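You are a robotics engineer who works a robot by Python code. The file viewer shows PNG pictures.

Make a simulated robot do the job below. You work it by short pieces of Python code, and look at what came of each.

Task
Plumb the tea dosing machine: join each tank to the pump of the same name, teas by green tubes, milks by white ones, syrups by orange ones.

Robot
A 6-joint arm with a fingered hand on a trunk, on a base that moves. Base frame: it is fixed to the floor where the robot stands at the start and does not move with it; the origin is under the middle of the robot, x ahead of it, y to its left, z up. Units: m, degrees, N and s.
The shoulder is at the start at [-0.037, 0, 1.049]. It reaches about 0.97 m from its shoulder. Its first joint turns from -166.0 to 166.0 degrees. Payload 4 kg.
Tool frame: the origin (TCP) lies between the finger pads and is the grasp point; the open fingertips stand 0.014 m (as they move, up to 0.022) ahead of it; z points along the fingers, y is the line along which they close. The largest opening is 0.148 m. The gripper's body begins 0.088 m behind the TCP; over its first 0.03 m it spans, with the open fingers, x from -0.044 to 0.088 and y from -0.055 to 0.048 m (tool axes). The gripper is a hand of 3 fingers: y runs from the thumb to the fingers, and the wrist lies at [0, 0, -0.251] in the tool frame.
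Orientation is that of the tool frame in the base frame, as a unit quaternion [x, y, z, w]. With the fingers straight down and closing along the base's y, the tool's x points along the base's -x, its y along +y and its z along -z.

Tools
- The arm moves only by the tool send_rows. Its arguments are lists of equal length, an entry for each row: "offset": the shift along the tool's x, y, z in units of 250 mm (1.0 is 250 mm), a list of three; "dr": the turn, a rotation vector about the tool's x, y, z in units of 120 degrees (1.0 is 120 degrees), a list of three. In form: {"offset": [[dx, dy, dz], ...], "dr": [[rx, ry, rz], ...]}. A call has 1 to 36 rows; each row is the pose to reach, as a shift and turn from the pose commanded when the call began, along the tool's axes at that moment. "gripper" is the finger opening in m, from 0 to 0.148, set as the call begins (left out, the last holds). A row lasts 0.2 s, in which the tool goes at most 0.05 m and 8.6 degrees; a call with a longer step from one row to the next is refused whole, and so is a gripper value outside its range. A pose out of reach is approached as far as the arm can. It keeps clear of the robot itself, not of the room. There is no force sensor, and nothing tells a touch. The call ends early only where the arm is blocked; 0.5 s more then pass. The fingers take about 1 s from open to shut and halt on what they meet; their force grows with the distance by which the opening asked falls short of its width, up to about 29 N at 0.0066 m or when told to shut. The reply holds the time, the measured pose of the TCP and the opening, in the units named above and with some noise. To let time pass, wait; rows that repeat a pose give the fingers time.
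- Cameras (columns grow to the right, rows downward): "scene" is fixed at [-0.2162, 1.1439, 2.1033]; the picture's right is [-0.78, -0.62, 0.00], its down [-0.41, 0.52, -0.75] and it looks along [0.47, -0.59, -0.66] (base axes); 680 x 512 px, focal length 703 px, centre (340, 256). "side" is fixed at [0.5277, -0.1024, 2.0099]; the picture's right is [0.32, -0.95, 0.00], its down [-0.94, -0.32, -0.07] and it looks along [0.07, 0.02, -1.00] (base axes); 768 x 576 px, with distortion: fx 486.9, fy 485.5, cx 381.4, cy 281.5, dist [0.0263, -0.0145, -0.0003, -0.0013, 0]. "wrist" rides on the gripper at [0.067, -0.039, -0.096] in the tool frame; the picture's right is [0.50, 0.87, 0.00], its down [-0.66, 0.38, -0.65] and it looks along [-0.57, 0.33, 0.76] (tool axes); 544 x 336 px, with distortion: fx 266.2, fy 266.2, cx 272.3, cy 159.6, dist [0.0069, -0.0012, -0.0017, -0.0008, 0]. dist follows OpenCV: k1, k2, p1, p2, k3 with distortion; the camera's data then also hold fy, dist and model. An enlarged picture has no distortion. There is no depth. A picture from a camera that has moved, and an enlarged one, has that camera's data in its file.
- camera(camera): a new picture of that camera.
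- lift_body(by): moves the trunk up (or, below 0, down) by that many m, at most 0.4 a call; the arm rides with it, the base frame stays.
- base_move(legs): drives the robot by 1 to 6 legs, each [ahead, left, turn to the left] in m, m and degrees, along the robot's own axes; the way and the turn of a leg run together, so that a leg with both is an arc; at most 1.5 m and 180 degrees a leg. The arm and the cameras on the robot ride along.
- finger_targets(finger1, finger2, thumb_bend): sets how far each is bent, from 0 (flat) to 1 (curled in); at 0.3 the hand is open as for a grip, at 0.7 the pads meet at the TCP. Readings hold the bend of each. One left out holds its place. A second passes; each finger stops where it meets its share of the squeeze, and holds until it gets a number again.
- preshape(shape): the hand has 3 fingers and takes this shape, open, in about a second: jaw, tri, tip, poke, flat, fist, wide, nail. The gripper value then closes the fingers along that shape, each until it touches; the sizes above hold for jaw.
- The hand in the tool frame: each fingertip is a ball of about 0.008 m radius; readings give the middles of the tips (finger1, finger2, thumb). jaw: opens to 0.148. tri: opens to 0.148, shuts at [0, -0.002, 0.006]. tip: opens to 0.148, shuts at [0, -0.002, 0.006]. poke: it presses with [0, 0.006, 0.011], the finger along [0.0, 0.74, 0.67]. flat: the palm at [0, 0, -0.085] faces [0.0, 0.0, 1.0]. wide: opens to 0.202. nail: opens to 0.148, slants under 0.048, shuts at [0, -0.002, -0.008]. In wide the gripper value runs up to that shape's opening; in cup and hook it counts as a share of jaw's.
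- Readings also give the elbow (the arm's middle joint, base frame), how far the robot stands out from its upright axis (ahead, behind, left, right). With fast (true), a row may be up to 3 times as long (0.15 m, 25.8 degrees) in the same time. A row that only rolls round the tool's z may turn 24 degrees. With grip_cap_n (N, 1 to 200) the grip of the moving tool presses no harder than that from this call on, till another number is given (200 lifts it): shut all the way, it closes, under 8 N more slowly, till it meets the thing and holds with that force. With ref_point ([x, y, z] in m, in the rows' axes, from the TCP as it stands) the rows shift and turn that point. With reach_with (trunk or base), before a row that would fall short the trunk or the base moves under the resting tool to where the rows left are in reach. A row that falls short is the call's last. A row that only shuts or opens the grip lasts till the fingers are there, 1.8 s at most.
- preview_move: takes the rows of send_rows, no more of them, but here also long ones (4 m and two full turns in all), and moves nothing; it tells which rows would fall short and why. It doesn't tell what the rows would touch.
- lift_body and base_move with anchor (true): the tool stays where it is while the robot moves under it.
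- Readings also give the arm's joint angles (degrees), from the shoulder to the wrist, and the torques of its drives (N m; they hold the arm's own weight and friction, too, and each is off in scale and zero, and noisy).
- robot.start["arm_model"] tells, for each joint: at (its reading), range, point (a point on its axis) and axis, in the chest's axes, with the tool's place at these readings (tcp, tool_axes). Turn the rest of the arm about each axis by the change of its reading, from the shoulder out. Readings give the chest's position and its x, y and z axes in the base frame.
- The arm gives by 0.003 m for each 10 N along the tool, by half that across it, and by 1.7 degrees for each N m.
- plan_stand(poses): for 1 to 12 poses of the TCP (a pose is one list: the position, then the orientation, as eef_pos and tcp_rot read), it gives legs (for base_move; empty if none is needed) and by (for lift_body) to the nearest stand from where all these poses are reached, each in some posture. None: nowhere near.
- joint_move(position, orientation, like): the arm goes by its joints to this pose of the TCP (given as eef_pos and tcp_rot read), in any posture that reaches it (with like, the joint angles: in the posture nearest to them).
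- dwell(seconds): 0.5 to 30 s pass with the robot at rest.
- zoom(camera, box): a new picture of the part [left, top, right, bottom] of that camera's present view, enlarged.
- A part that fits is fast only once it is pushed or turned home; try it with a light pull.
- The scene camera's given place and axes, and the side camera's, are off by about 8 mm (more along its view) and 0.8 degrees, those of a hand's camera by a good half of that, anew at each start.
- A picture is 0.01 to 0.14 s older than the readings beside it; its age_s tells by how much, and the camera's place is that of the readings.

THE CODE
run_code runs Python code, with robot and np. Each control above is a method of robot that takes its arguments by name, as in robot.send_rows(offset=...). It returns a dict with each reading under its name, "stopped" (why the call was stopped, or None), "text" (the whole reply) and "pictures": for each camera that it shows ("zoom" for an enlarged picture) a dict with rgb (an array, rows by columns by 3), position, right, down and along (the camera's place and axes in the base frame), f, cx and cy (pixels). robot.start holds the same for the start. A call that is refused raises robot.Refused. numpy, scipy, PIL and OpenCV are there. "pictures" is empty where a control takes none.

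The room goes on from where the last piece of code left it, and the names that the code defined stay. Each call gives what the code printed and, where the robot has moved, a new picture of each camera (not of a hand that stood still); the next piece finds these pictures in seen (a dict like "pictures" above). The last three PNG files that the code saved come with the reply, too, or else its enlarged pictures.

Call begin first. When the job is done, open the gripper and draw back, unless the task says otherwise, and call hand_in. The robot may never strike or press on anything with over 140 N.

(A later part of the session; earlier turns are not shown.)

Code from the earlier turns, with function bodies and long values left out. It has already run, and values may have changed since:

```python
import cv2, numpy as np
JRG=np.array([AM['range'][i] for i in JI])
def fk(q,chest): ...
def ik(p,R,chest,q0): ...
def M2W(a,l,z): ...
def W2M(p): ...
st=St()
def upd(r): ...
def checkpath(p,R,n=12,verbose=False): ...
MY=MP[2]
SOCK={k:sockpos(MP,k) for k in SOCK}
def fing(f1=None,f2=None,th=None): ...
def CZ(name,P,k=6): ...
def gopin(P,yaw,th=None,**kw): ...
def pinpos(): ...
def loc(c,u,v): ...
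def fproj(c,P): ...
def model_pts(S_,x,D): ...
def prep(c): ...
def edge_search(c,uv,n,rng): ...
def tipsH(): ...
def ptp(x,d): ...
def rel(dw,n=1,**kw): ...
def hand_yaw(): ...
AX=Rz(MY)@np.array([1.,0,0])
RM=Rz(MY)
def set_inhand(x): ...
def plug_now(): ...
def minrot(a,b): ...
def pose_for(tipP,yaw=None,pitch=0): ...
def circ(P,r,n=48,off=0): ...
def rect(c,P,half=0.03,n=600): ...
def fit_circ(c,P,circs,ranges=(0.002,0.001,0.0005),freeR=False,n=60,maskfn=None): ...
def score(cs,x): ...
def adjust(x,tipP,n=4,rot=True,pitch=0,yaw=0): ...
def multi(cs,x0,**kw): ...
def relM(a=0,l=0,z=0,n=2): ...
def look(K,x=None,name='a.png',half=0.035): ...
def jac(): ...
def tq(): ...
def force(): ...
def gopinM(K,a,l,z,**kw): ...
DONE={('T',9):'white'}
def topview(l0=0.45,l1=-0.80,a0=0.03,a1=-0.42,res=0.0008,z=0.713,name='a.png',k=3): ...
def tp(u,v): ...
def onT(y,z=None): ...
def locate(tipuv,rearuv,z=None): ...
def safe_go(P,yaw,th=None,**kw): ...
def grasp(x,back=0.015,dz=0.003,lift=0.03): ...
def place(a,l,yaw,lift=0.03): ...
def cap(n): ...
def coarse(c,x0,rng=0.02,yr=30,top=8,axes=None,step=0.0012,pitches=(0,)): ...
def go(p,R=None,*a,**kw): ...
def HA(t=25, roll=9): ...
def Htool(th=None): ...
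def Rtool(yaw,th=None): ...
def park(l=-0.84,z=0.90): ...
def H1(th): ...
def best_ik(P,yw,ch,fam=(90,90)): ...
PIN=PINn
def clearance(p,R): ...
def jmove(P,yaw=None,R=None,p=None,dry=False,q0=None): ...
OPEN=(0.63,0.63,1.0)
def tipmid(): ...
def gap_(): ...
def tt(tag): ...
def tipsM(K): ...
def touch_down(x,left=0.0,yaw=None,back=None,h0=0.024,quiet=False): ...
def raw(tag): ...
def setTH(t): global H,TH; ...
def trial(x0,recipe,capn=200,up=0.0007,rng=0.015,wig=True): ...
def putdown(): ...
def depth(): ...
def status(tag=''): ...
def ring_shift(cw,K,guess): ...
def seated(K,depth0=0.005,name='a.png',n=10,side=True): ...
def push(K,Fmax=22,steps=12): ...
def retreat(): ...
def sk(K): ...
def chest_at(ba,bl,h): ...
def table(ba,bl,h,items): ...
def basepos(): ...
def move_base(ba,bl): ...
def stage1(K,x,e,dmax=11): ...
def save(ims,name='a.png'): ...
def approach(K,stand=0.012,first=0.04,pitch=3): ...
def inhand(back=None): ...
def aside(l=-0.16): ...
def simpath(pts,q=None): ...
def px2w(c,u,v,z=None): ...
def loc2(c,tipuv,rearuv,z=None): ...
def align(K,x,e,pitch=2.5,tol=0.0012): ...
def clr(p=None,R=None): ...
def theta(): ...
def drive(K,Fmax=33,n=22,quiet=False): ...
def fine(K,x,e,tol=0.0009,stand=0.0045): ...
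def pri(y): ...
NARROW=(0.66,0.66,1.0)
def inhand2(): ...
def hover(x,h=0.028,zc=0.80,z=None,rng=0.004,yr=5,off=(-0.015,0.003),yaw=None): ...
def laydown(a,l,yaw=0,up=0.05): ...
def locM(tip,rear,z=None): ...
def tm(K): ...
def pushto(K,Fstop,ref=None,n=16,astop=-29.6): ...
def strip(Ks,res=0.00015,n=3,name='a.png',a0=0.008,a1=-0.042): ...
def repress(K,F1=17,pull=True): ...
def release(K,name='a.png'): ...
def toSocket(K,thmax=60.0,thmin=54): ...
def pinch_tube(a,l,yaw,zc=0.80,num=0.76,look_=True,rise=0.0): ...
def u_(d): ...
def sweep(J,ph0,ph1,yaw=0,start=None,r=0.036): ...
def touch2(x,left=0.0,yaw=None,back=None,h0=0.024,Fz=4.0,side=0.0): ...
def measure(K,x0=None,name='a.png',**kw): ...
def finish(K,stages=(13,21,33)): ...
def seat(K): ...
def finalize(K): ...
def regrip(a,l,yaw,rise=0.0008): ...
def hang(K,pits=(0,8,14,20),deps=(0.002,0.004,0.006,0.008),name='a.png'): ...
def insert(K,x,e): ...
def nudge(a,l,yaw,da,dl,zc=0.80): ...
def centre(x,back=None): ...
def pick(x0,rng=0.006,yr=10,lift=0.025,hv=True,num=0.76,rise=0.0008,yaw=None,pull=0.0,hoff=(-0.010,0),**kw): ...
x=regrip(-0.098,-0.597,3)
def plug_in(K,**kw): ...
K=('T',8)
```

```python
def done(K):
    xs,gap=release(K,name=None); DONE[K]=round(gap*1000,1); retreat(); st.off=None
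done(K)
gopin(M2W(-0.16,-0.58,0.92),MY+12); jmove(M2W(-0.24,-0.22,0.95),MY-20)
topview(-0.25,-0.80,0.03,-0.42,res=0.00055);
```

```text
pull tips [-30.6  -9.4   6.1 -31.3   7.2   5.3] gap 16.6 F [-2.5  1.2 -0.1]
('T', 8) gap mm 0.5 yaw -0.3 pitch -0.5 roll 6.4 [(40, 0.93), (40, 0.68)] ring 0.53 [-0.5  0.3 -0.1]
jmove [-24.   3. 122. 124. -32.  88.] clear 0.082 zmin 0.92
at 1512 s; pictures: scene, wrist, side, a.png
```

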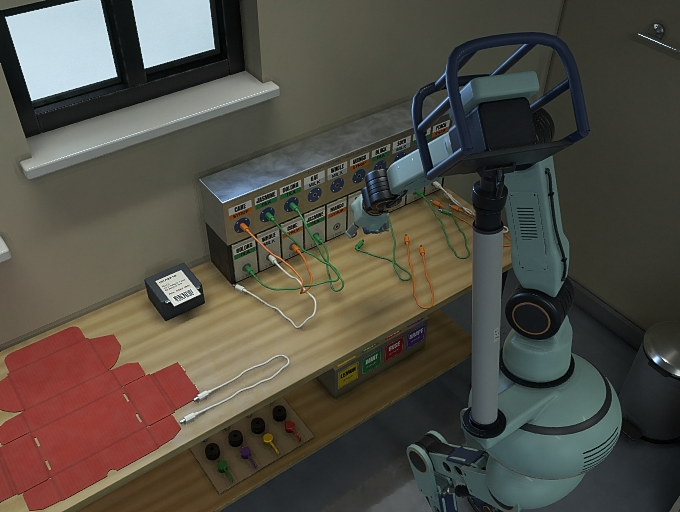

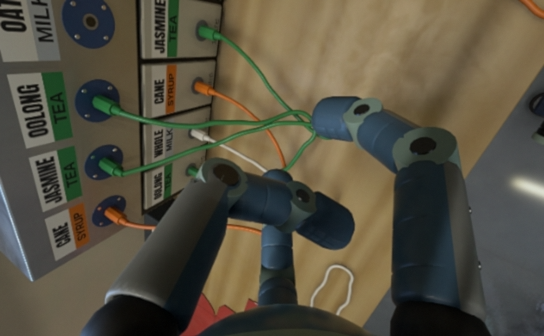

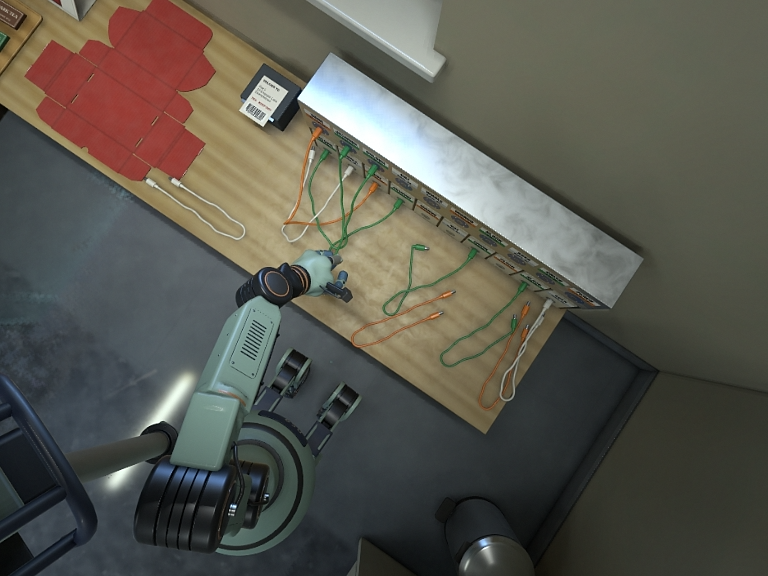

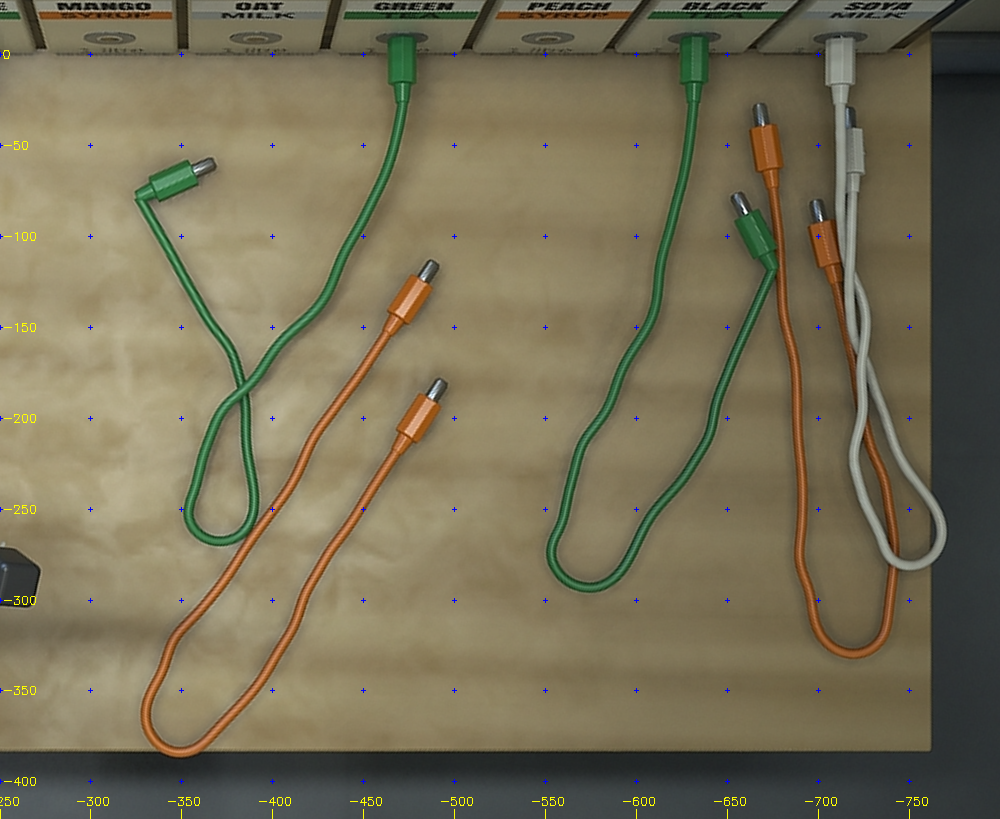

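```python
x=locate((435,261),(390,331)); G=W2M(ptp(x,[-0.03,0,0]))
simpath([(-0.19,-0.40,0.86,-35),(G[0],G[1],0.80,x[3]-MY),(G[0],G[1],0.715,x[3]-MY)])
```

```text
side [-0.1247 -0.4817  0.713 ] [-33.8  -0.7  -4.8] [(71, 0.9, 0.75)]
(-0.19, -0.4, 0.86, -35) [  1.  16. 119. 108. -19. 101.] 0.0 min|J6| 19 clear 0.179
(np.float64(-0.1496271367341264), np.float64(-0.46503709184922665), 0.8, np.float64(-33.831600893000235)) [  9.  28. 111.  92. -12. 110.] 0.0 min|J6| 12 clear 0.138
(np.float64(-0.1496271367341264), np.float64(-0.46503709184922665), 0.715, np.float64(-33.831600893000235)) [  9.  39. 109.  55. -15. 148.] 0.0 min|J6| 12 clear 0.138
at 1512 s; pictures: 2674_zoom.png
```

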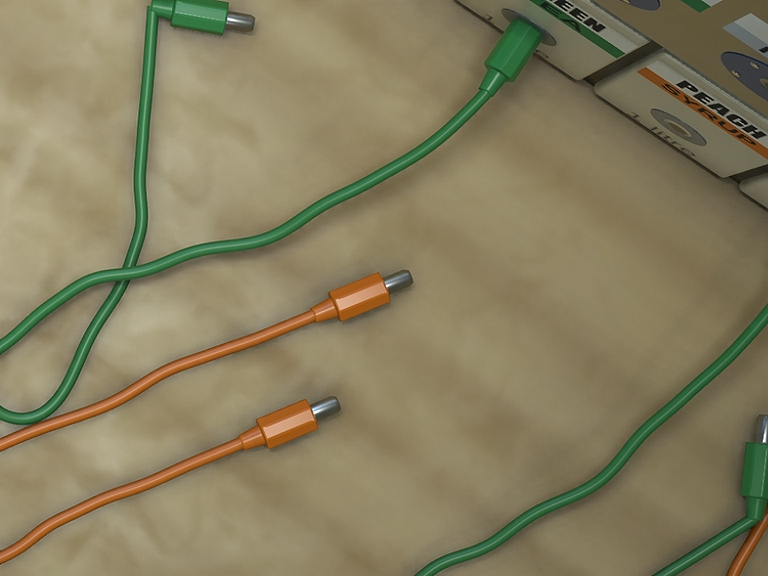

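```python
gopin(M2W(-0.19,-0.40,0.86),MY-35)
x=pick(x,lift=0.03)
if st.ok:
    gopin(M2W(-0.14,-0.475,0.79),MY-34,step=0.012); print(st.q)
    jmove(M2W(-0.12,-0.535,0.79),MY+3,dry=True)
    R=Rtool(MY+3); q1,e_=ik(M2W(-0.12,-0.535,0.79)-R@PIN,R,st.ch,np.array([st.q[0],30,80,90,40,90]))
    for s in np.linspace(0,1,6):
        p_,R_=fk(st.q+s*(q1-st.q),st.ch); print(W2M(p_+R_@PIN).round(3), np.round(np.degrees(np.arcsin(-R_[2,2]))))
```

```text
wrist [-0.1233 -0.4817  0.7131] [-32.7  -0.2  -5. ] [(67, 0.82, 0.72)] d [1.1 0.8 0.2] q [  8.1  34.9 111.4  61.  -14.2 142.6]
  down 4 [-0.6  0.1 -0.3] [  1.1 -12.6   0.8   0.8  13.3   0.6] [-0.6  0.1 -4.4] from [  0.7 -13.6   0.7   0.4  13.2  -0.4]
  centre [ 4.3  0.7 -0.8] yaw 4.3 [(64, 0.94, 0.71)]
  centre [ 3.9 -1.3 -0.8] yaw 0.3 [(67, 0.82, 0.71)]
shut [  5.2 -10.6   6.1   5.8   6.    9.7] gap 17.0 [0.7, 0.73, 1.0]
lifted [  5.8 -10.2   6.5   5.8   6.    9.7] gap 16.5 [0.7, 0.73, 1.0]
in hand: yaw -6.4 pitch 4.6 roll -3.1 tips in plug [-30.6  -0.8   3.5] gap 16.5 [(73, 1.0, 0.85)]
[  9.6  30.5 108.3  90.  -11.5 111.7]
jmove [25. 35. 99. 74. 20. 85.] clear 0.106 zmin 0.787
[-0.14  -0.474  0.789] 57.0
[-0.129 -0.485  0.788] 57.0
[-0.122 -0.497  0.787] 57.0
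[-0.118 -0.509  0.788] 57.0
[-0.117 -0.522  0.788] 57.0
[-0.12  -0.535  0.79 ] 57.0
at 1533 s; pictures: scene, wrist, side, a.png
```

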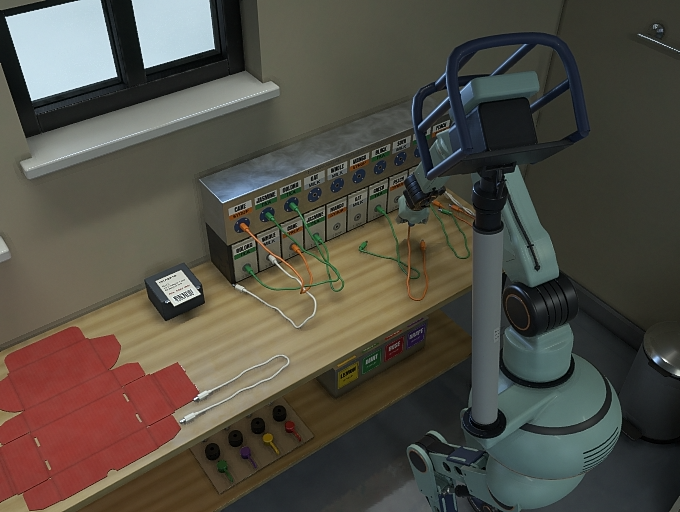

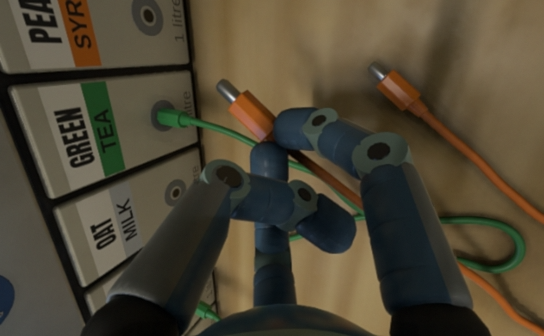

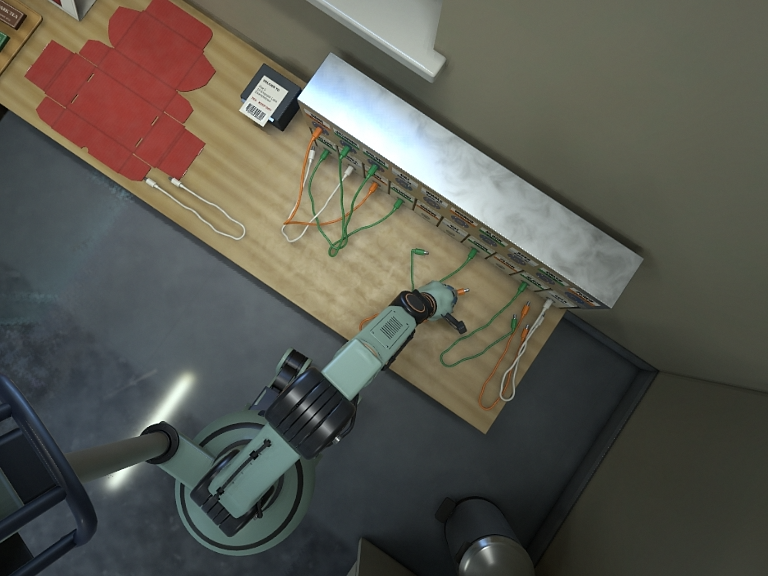

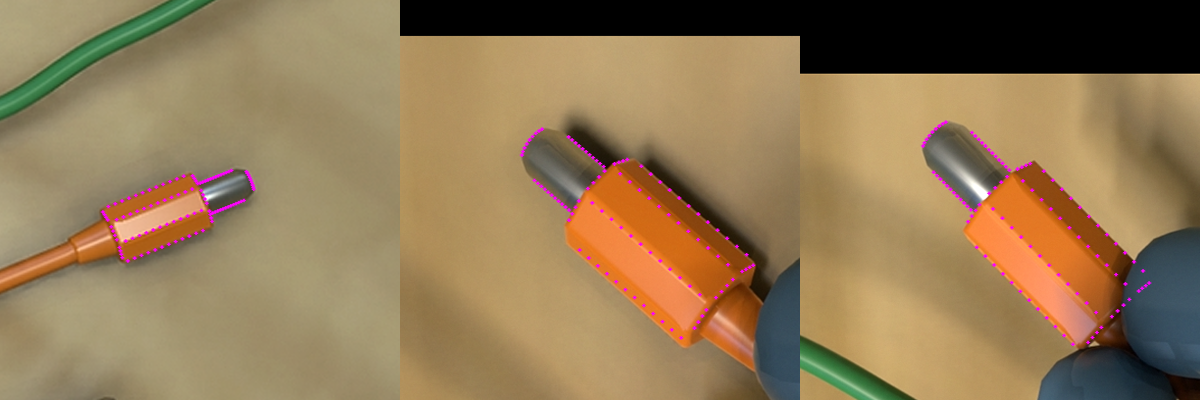

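```python
jmove(M2W(-0.12,-0.535,0.79),MY+3); gopin(M2W(-0.095,-0.546,0.76),MY+3,step=0.012); upd(robot.dwell(seconds=0.5)); tt('')
x=inhand(); c1=CZ('scene',M2W(-0.18,-0.48,0.72),5); save(st.ims[-1:]+[c1['rgb']],'b.png')
K=('T',7)
if st.ok and abs(x[4])<12 and abs(x[3]-hand_yaw())<9: plug_in(K)
```

```text
jmove [25. 35. 99. 74. 20. 85.] clear 0.106 zmin 0.787
 [  5.8 -10.2   6.5   5.8   6.    9.7] gap 16.5 [0.7, 0.73, 1.0]
in hand: yaw -8.2 pitch 10.5 roll -3.2 tips in plug [-31.3  -1.5   5.5] gap 16.5 [(77, 0.83, 0.8)]
at socket [  5.8 -10.2   6.5   5.8   6.    9.7] gap 16.5 [0.7, 0.73, 1.0]
[ 23.7  47.1  80.8  51.6  23.7 104.5]
tip-socket mm [-13.38  -0.08  -0.05] yaw 1.1 pitch 6.1 roll -5.2 [(75, 0.96, 0.75), (38, 0.63, 0.53)] hole True 0.98 wsh [0.3 0.3 0.3] wrist only [-12.4   1.2  -2.1] [0.4 7.7] 0.76
tip-socket mm [-5.63  0.09 -0.17] yaw -1.3 pitch 6.4 roll -4.9 [(75, 0.92, 0.76), (38, 0.47, 0.48)] hole True 0.97 wsh [-0.2 -0.3 -0.3] wrist only [-5.5  0.2 -0.3] [-1.4  6.4] 0.76
[ 22.8  47.5  79.8  48.9  22.4 110.1] 60.2 5.5 True
[ 22.  52.  69.  39.  26. 122.   0.]
tips in plug [-30.5  -1.5   2.8]
a-43.7 l0.1 z-1.2 g16.5 F[-0.3 -0.   0.6] | a-40.3 l-1.0 z-0.7 g16.5 F[ 0.6 -0.3  0.9] there
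hang gap 10.5 [-1.8  7.6 14.7] [(44, 0.91)] cone [-40.2   1.4  -5.4] tips [-40.2  -0.6  -0.4] ring 0.72
[ 2.  -0.5  2. ]
hang gap 10.3 [ 1.3 -0.9 -4.1] [(35, 0.97)] cone [-40.3  -0.9   0.8] tips [-42.   -0.9   2.5] ring 0.8
hang gap 10.3 [ 1.3 -0.9 -4.1] [(35, 0.97)] cone [-40.3  -0.9   0.9] tips [-42.   -0.9   2.6] ring 0.82
a-40.7 l-0.8 z0.4 g16.1 F[ 4.2 -0.2  1.1] | a-38.0 l-0.6 z0.9 g16.5 F[ 5.8 -0.5  0.5] | a-38.1 l-1.1 z0.3 g17.1 F[ 7.3 -0.7  1. ] | a-37.9 l0.7 z0.2 g17.1 F[10.5 -1.   0.6] force
hang gap 6.8 [-0.5  4.  -4.4] [(41, 0.93)] cone [-36.7   0.2  -2.2] tips [-38.   -0.2  -0.3] ring 0.85
a-36.5 l-0.6 z2.1 g17.4 F[10.2 -1.   1.6] | a-35.0 l-1.0 z0.4 g17.6 F[13.7 -1.1  0.3] force
hang gap 4.6 [-1.8  4.6  4.7] [(47, 1.0)] cone [-34.5   1.2  -2.7] tips [-35.    0.6   1.4] ring 0.7
a-32.4 l1.3 z3.0 g17.6 F[12.7 -0.2 -0.8] | a-29.6 l0.5 z2.4 g17.6 F[14.  -0.6 -0.6] | a-31.2 l-0.4 z2.8 g19.4 F[16.7 -1.8 -1.3] | a-30.0 l0.7 z3.0 g16.7 F[20.4 -1.5 -2.7] force
hang gap 0.0 [-0.8  3.5 -5.1] [(40, 0.9)] cone [-30.    0.3  -1.8] tips [-29.8  -0.9   2.2] ring 0.8
hang gap 0.1 [-0.7  3.4 -5. ] [(40, 0.9)] cone [-30.    0.2  -1.7] tips [-29.8  -0.9   2.2] ring 0.78
0.06673024232298665 True
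seat tips [-27.1  -8.4   2.8 -30.    8.7   4.6] gap 17.5 F [19.4 -0.4  0.4]
hang gap 0.1 [ 0.4 -0.9 -5.1] [(40, 0.9)] cone [-30.1  -0.    0.3] tips [-29.4   0.8   3.9] ring 0.77
at 1554 s; pictures: scene, wrist, side, b.png, a.png
```

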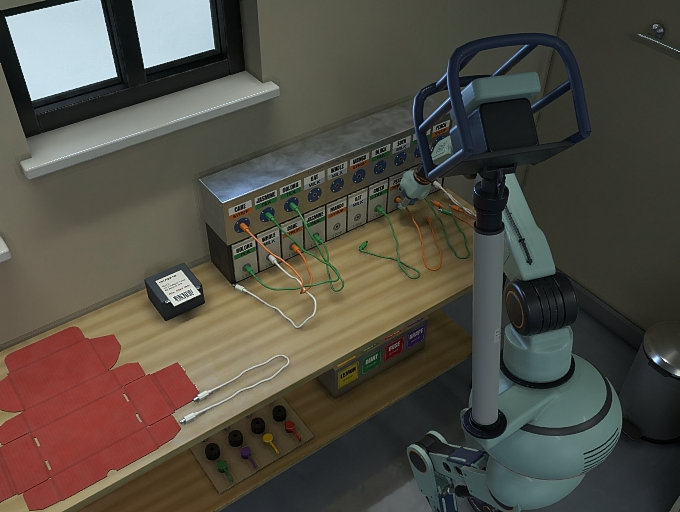

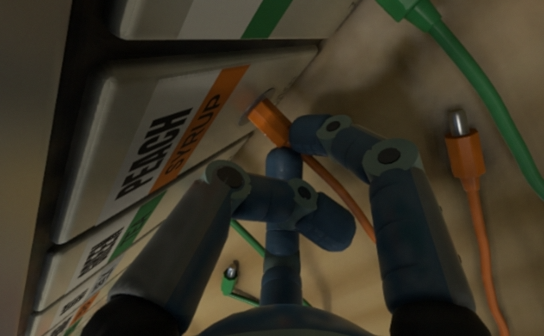

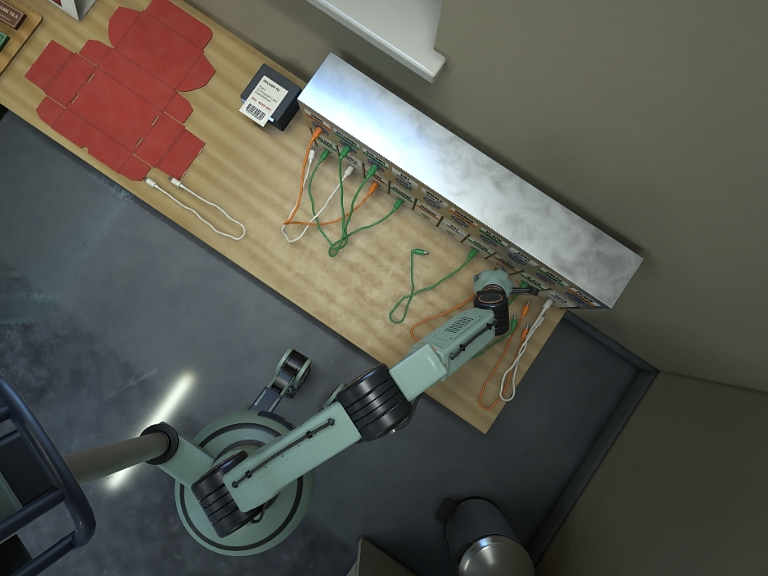

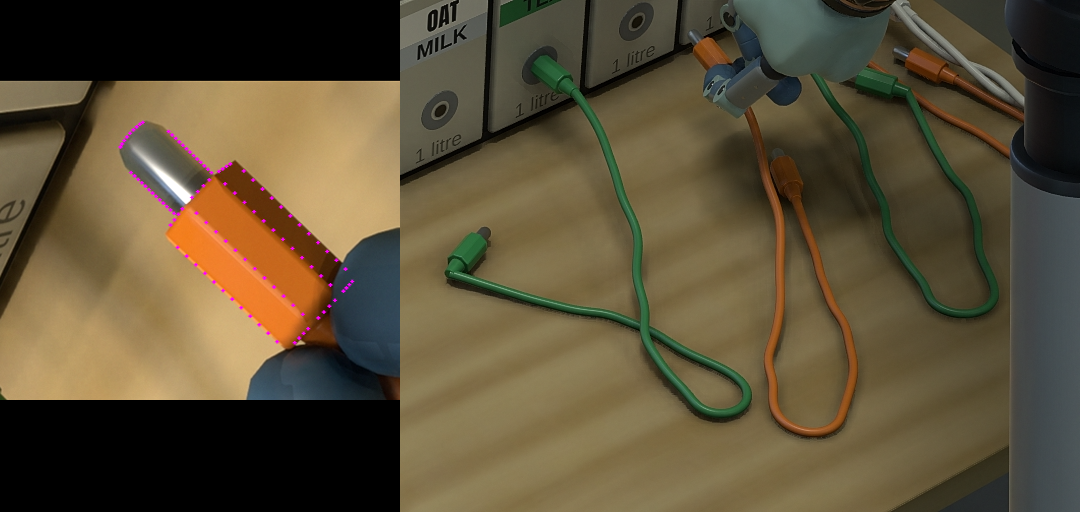

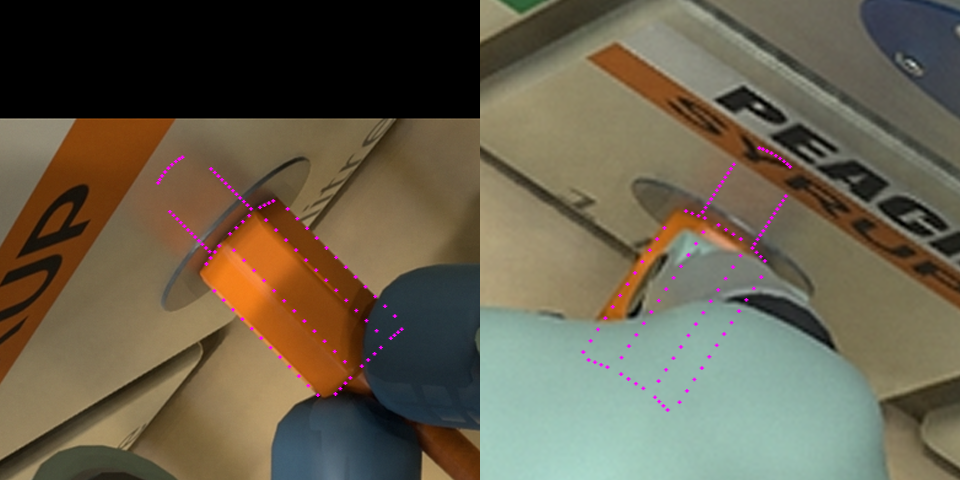

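```python
done(K)
gopin(M2W(-0.16,-0.55,0.92),MY+12); jmove(M2W(-0.24,-0.22,0.95),MY-20)
topview(-0.25,-0.80,0.03,-0.42,res=0.00055); strip([('T',6),('T',7),('T',8),('T',9)],name='c.png');
```

```text
pull tips [-29.9  -7.4   5.3 -31.8   8.4   8.9] gap 16.4 F [-2.7  2.2  4.8]
('T', 7) gap mm 0.2 yaw -2.3 pitch 1.4 roll -3.6 [(36, 1.0), (36, 0.67)] ring 0.62 [-1.6  0.8 -0.1]
jmove [-24.   2. 122. 124. -32.  88.] clear 0.09 zmin 0.92
at 1566 s; pictures: scene, wrist, side, a.png, c.png
```

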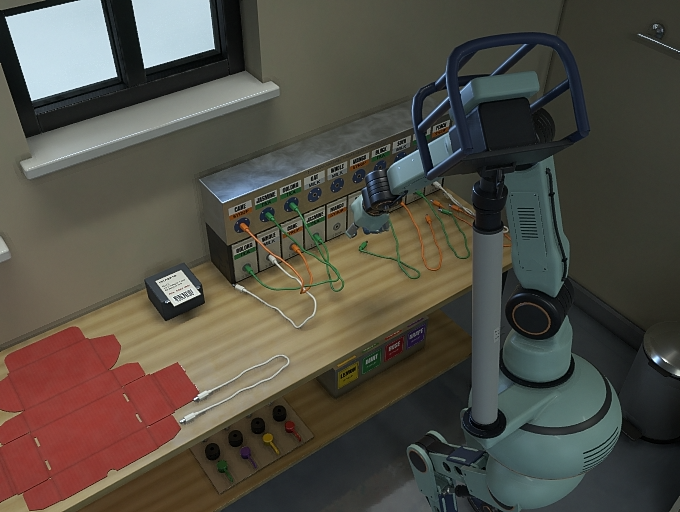

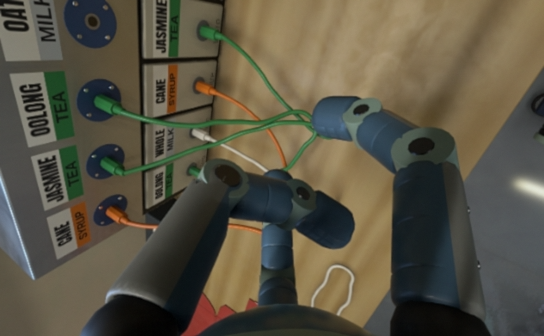

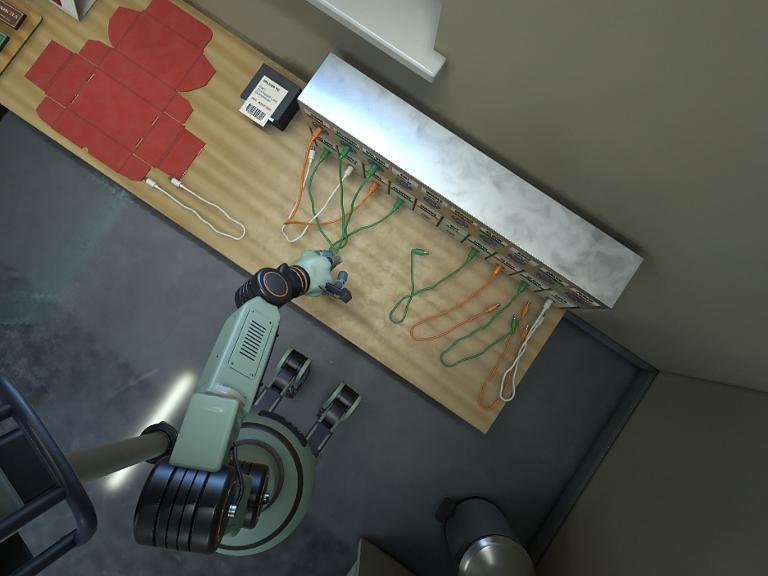

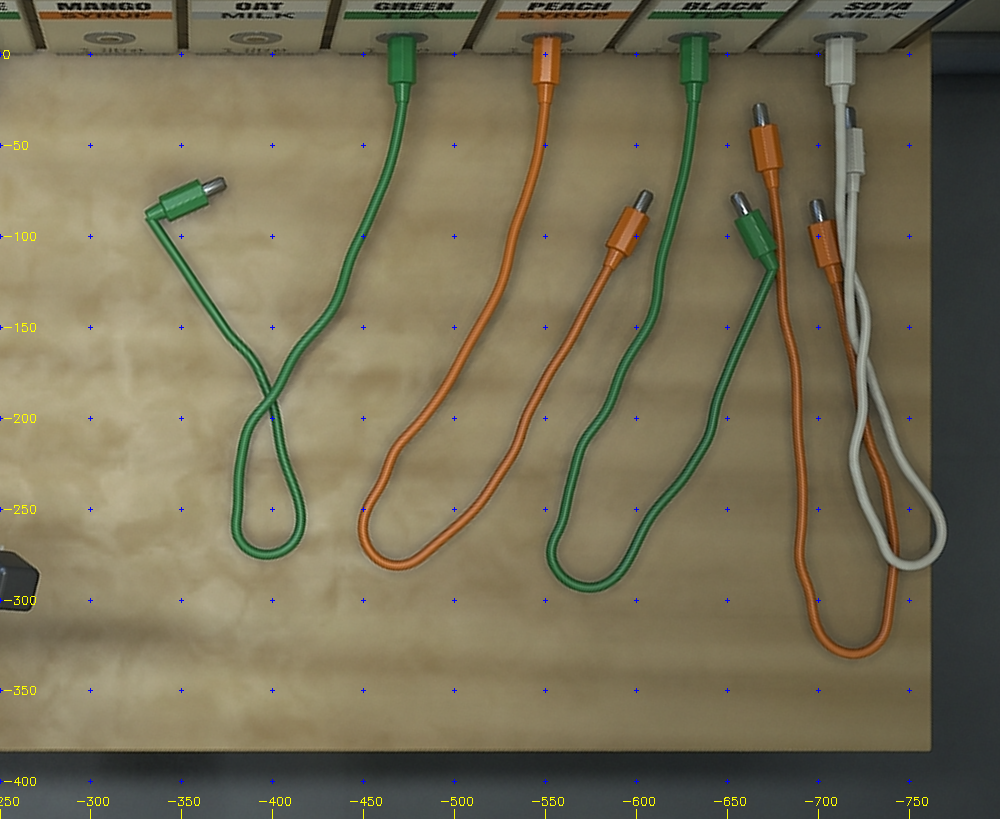

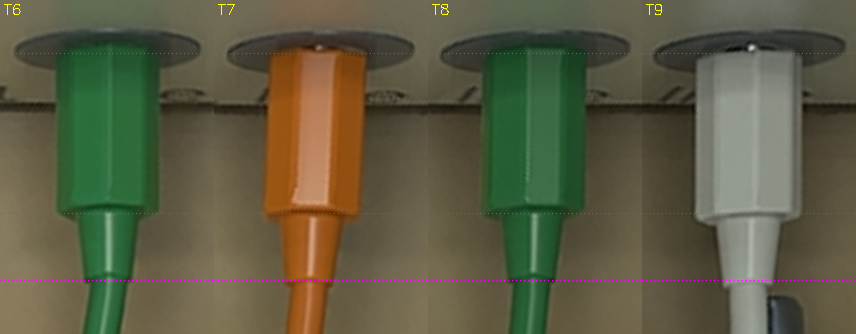

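```python
topview(-0.25,-0.85,0.03,-0.40,0.0005,name='a.png'); strip([('T',6),('T',7),('T',8),('T',9)],name='b.png'); print(basepos(),st.q,W2M(pinpos()))
```

```text
(array([-0.688 , -0.3198]), np.float64(-0.2639732630235496)) [-23.9   2.7 122.3 123.6 -31.9  88.4] [-0.2399 -0.2192  0.9505]
at 1566 s; pictures: a.png, b.png
```

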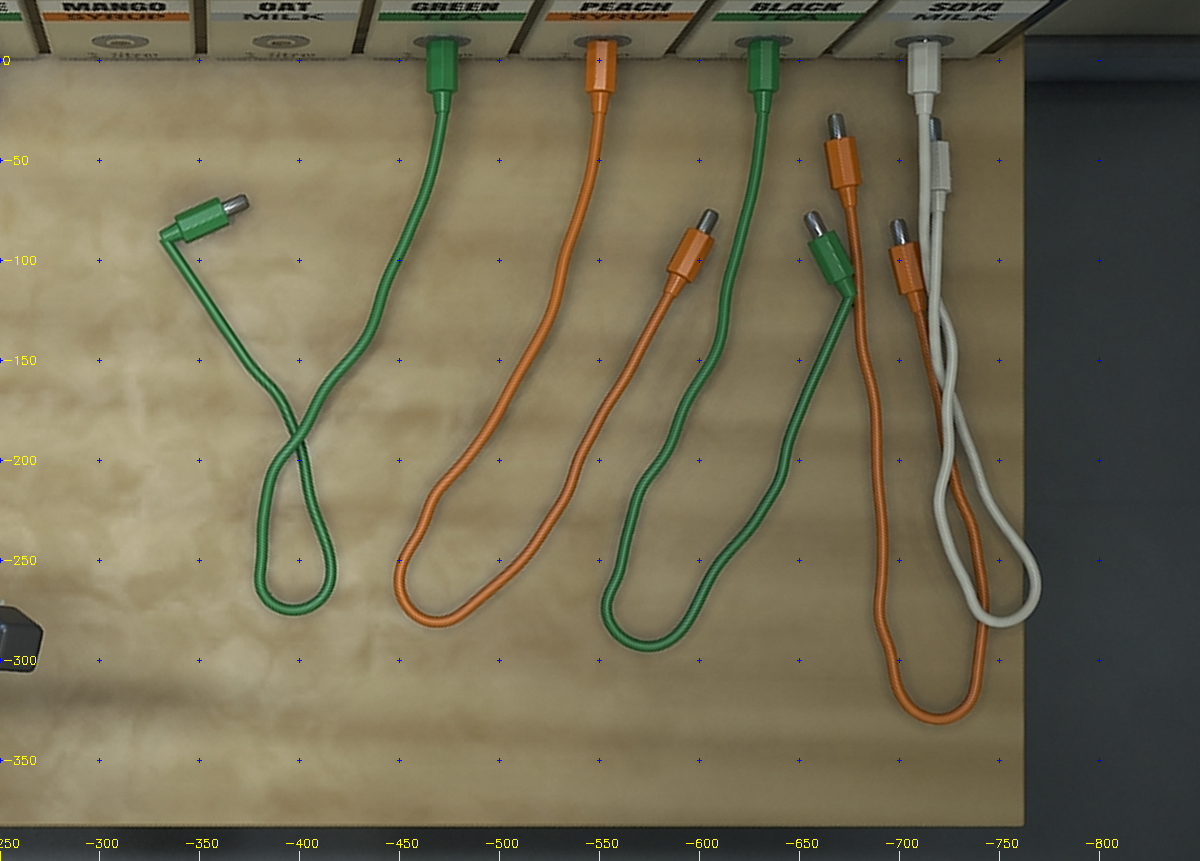

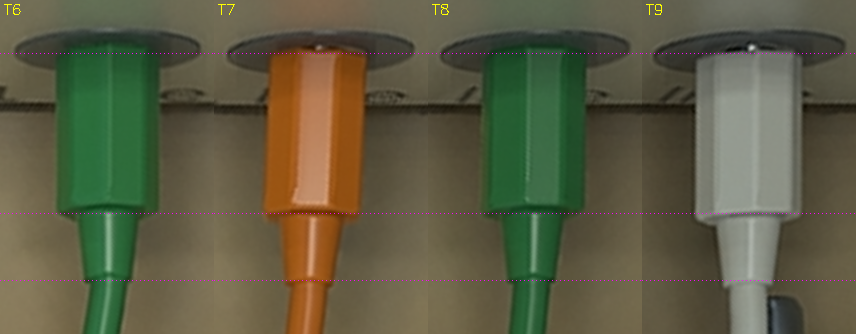

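```python
print(st.wshK if hasattr(st,'wshK') else None)
jmove(M2W(-0.14,-0.66,0.90),MY); print(st.q)
K=('T',9); fing(*OPEN); st.wsh=np.zeros(3)
simpath([(-0.06,-0.702,0.79,0),(-0.042,-0.702,0.756,0),(-0.028,-0.702,0.754,0)])
gopinM(K,-60,0,35); gopinM(K,-44,0,4,step=0.008); upd(robot.dwell(seconds=0.5))
x,C=hang(K,pits=(0,),deps=(0.011,0.013))
```

```text
{('T', 1): array([ 0.0019, -0.0005,  0.001 ])}
jmove [ 38.  31.  87.  48.  35. 108.] clear 0.053 zmin 0.9
[ 38.3  30.9  87.   48.3  35.  107.5]
(-0.06, -0.702, 0.79, 0) [ 36.  53.  61.  44.  36. 114.] 0.0 min|J6| 34 clear 0.049
(-0.042, -0.702, 0.756, 0) [ 35.  59.  55.  43.  36. 117.] 0.0 min|J6| 35 clear 0.031
(-0.028, -0.702, 0.754, 0) [ 34.  62.  49.  40.  37. 121.] 0.0 min|J6| 36 clear 0.017
hang gap -0.7 [ -4.3  12.  -18.2] [(48, 0.81)] cone [-28.6   2.9  -5.8] tips [-46.4   2.    4.1] ring 0.63
at 1573 s; pictures: scene, wrist, side, a.png
```

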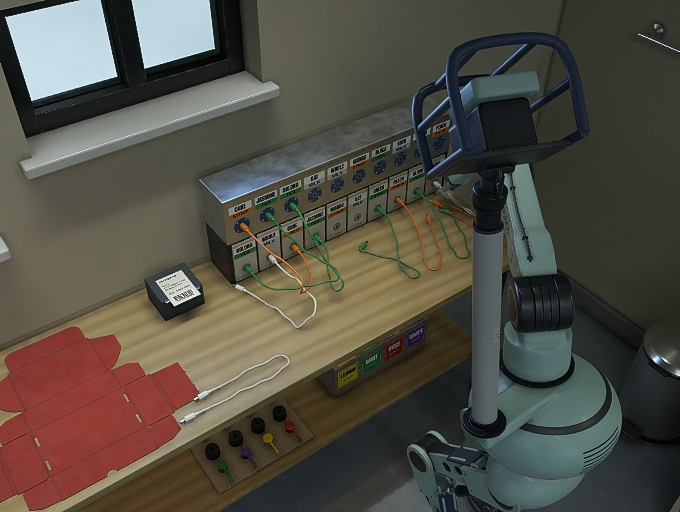

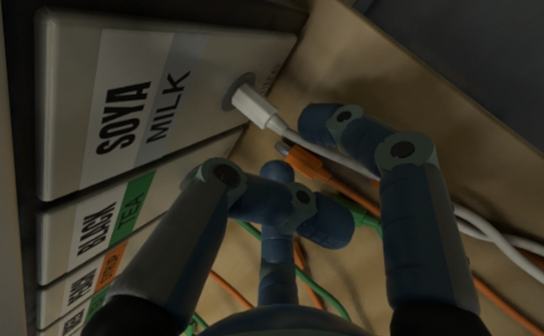

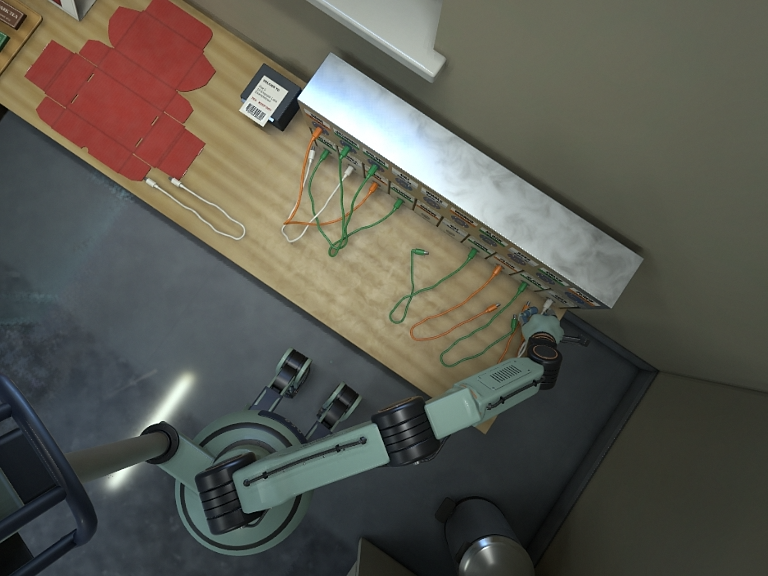

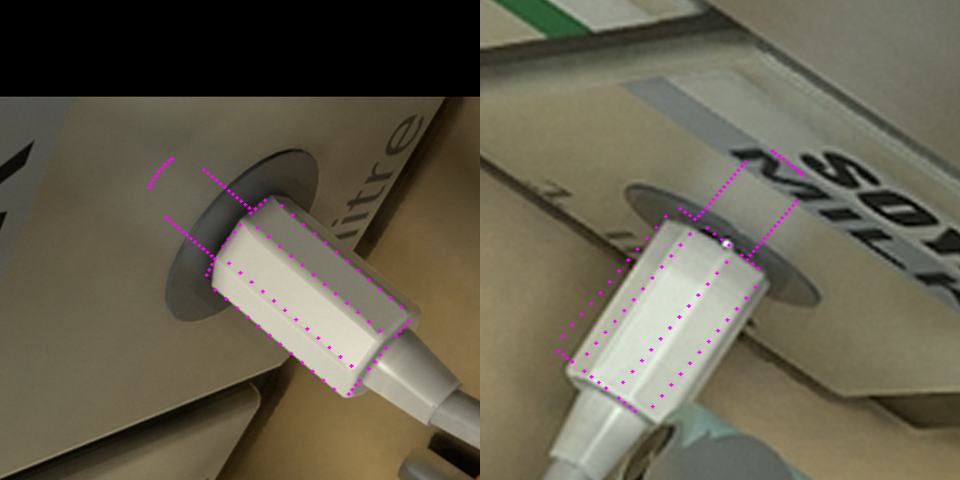

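```python
print(st.wsh*1000)
xs,gap=seated(K,name='a.png'); print(RM.T@(ptp(xs,[-0.030,0,0])-SOCK[K])*1000)
```

```text
[-0.175   1.0622  0.3334]
('T', 9) gap mm 0.6 yaw 0.4 pitch 3.6 roll -23.1 [(36, 0.89), (36, 0.64)] ring 0.57 [-1.   0.6 -0.1]
[-30.5622   0.0197  -2.4146]
at 1573 s; pictures: a.png
```

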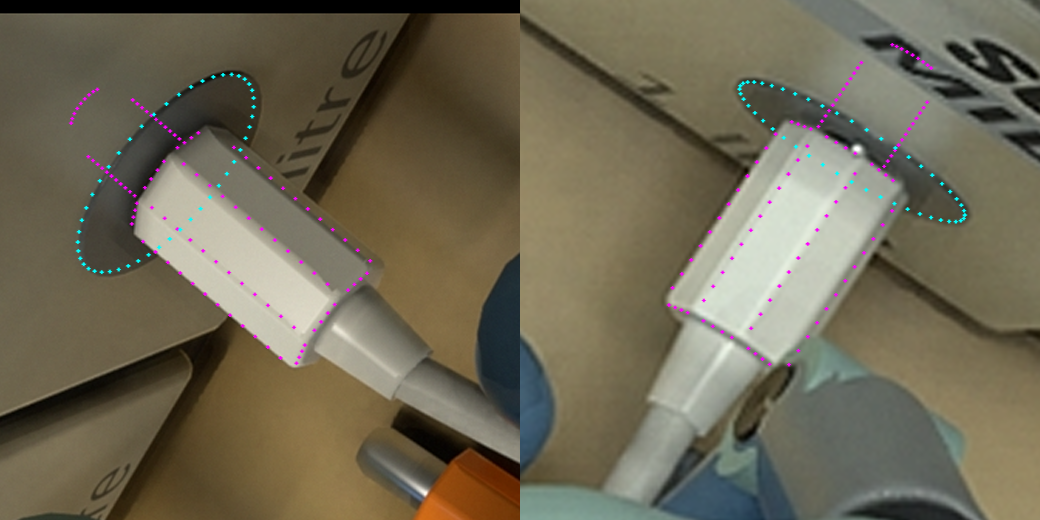

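```python
gopinM(K,-33.5,-1.0,-2.6,step=0.005); tt('open'); print(tm(K)); fing(*NARROW); fing(0.76,0.76); st.t0=tq(); tt('regrip'); print(tm(K))
ref=tm(K); ref[1]=0; ref[2]=0.3
pushto(K,17,ref,n=8,astop=-26.5); st.off=None; x,C=hang(K,pits=(0,),deps=(0.011,0.013))
```

```text
open [ -1.4 -17.8  -0.8  -2.   18.   -1.7] gap 35.8 [0.63, 0.63, 1.0]
[-34.65  -0.8   -2.6 ]
regrip [ 4.5 -8.7  5.3  3.9  9.6  4.8] gap 18.3 [0.7, 0.71, 1.0]
[-30.95  -0.35   1.6 ]
a-29.4 l-1.1 z1.0 g19.4 F[ 3.6 -0.3 -0.6] | a-30.4 l-1.5 z0.0 g19.9 F[ 6.  -0.5 -1.2] | a-30.0 l-1.9 z-0.3 g19.3 F[ 7.9  0.1 -1.1] | a-29.1 l-1.0 z-0.8 g18.4 F[11.8 -0.2 -2.2] | a-30.6 l-2.0 z-0.9 g18.0 F[14.1 -0.2 -2.7] | a-28.2 l-0.8 z-1.6 g19.4 F[17.9  0.7 -3.9] force
hang gap -0.8 [ -1.4   3.9 -20.2] [(38, 0.92)] cone [-29.1   1.6  -2.2] tips [-29.4  -0.5  -1.8] ring 0.67
at 1580 s; pictures: scene, wrist, side, a.png
```

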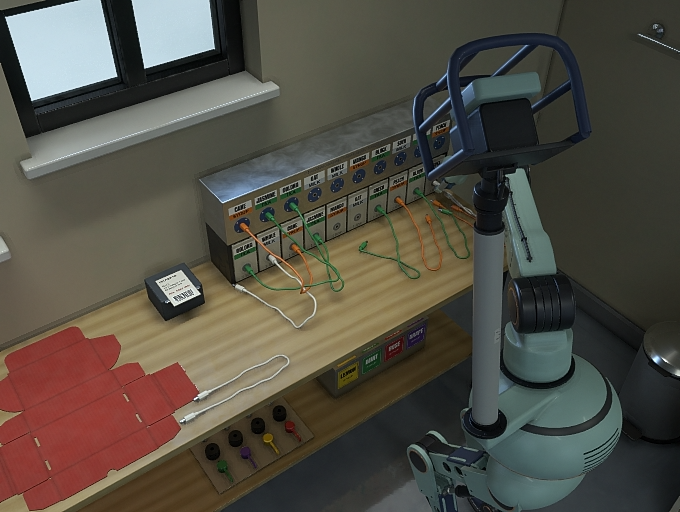

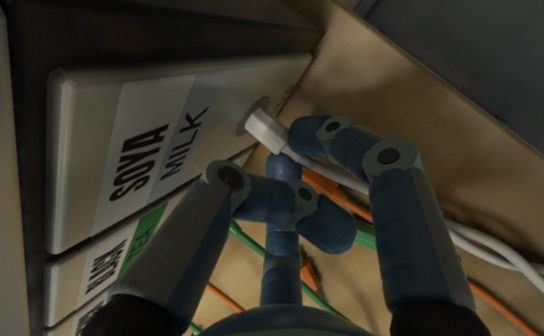

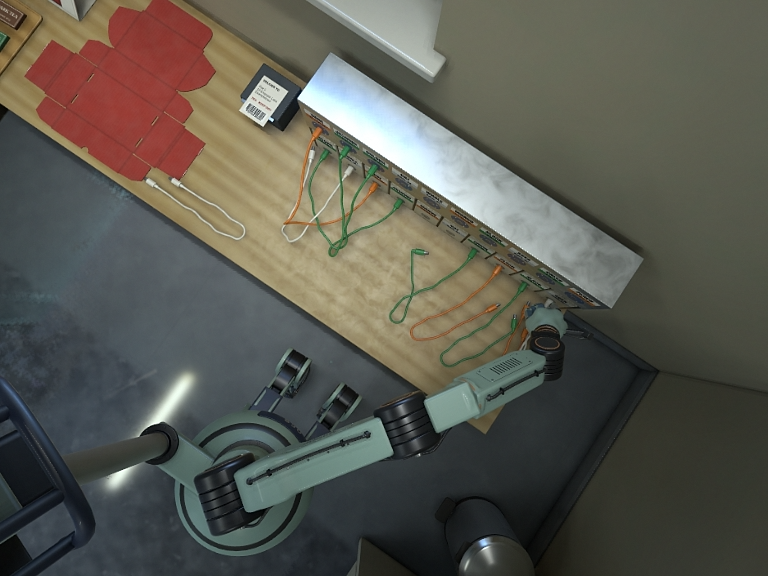

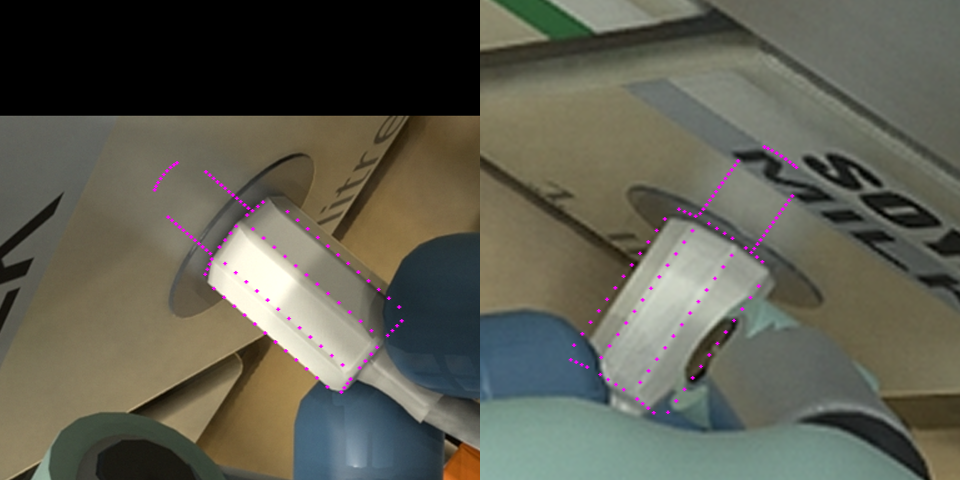

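```python
seat(K); done(K); gopin(M2W(-0.16,-0.64,0.88),MY); strip([('T',6),('T',7),('T',8),('T',9)],name='b.png')
```

```text
seat tips [-30.3  -9.4  -0.3 -30.3   8.4   1.2] gap 17.9 F [20.2 -0.1 -0.5]
pull tips [-30.5 -10.3   2.5 -30.7   8.2   2.7] gap 18.5 F [-4.9  0.6  4.3]
('T', 9) gap mm 0.1 yaw 0.9 pitch 2.5 roll -23.8 [(36, 0.17), (36, 0.97)] ring 0.62 [-1.5  0.7 -0.2]
at 1592 s; pictures: scene, wrist, side, b.png
```

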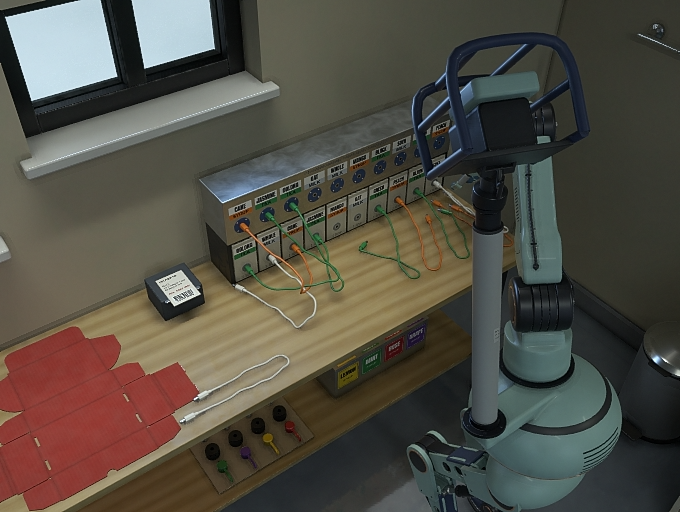

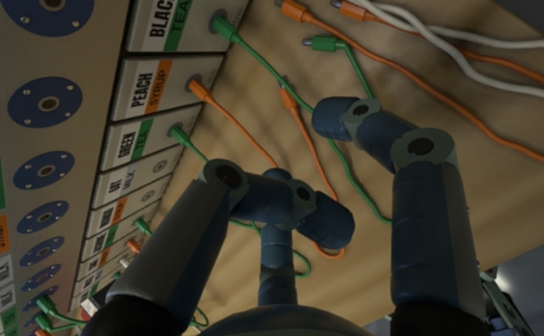

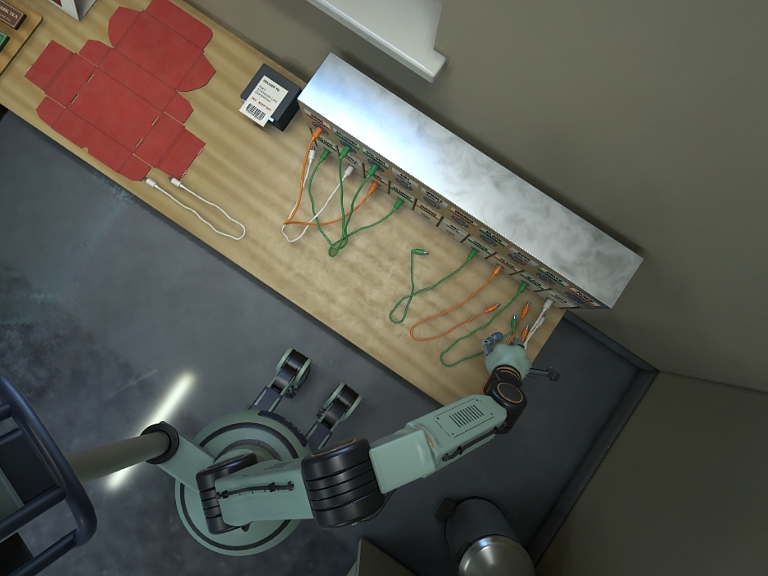

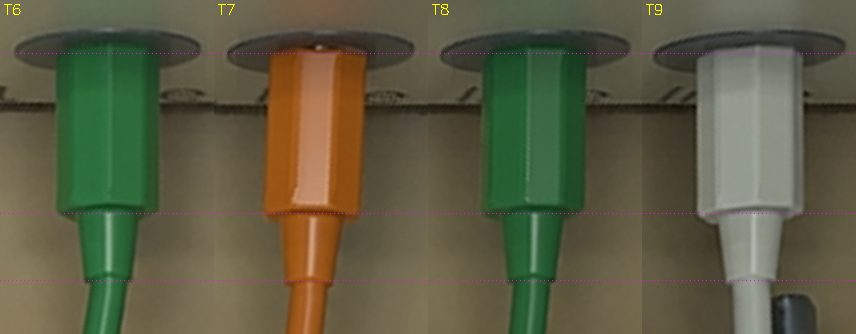

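```python
def repress(K,F1=17):
    fing(*OPEN); st.wsh=np.zeros(3); st.off=None
    gopinM(K,-60,0,35); gopinM(K,-44,0,4,step=0.008); upd(robot.dwell(seconds=0.5))
    xs,gap=seated(K,name='a.png'); C=RM.T@(ptp(xs,[-0.030,0,0])-SOCK[K])*1000; print(C)
    if np.hypot(C[1],C[2])>4.5: print('odd'); return
    gopinM(K,C[0]-3,C[1]-0.7,C[2]-0.3,step=0.005); fing(*NARROW); fing(0.76,0.76); st.t0=tq(); tt('regrip')
    ref=tm(K); ref[1]=0; ref[2]=0.5; pushto(K,F1,ref,n=8,astop=-26.5); seat(K); x,C=hang(K,pits=(0,),deps=(0.011,0.013))
K=('T',7)
simpath([(-0.06,-0.546,0.79,0),(-0.042,-0.546,0.756,0),(-0.028,-0.546,0.754,0)])
repress(K)
```

```text
(-0.06, -0.546, 0.79, 0) [ 23.  41.  85.  53.  20. 111.] 0.0 min|J6| 20 clear 0.049
(-0.042, -0.546, 0.756, 0) [ 22.  47.  80.  54.  19. 111.] 0.0 min|J6| 19 clear 0.031
(-0.028, -0.546, 0.754, 0) [ 22.  49.  76.  49.  20. 117.] 0.0 min|J6| 19 clear 0.017
('T', 7) gap mm -1.0 yaw -2.4 pitch 0.3 roll -3.5 [(36, 0.86), (36, 0.72)] ring 0.62 [-0.3  0.8  0.3]
[-28.9836   1.6698  -0.1266]
regrip [ 3.4 -8.5  5.4  4.1  9.4  5.8] gap 17.9 [0.7, 0.71, 1.0]
a-29.5 l1.1 z4.7 g18.7 F[ 4.6 -0.7 -0.7] | a-29.1 l0.5 z3.2 g18.2 F[ 8.2 -0.7 -2.3] | a-27.4 l-0.8 z2.2 g18.0 F[12.9 -1.  -4.4] | a-29.8 l0.0 z3.2 g18.6 F[16.4 -0.1 -5.5] | a-29.0 l0.0 z1.4 g18.1 F[19.5 -0.9 -6.6] force
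seat tips [-28.   -8.9   2.8 -28.6   9.1   3. ] gap 18.0 F [20.7 -0.6 -3.1]
hang gap -0.0 [ 1.3 -1.6 -8.1] [(33, 1.0)] cone [-30.   -0.7   1. ] tips [-29.2  -0.3   2.4] ring 0.8
at 1605 s; pictures: scene, wrist, side, a.png
```

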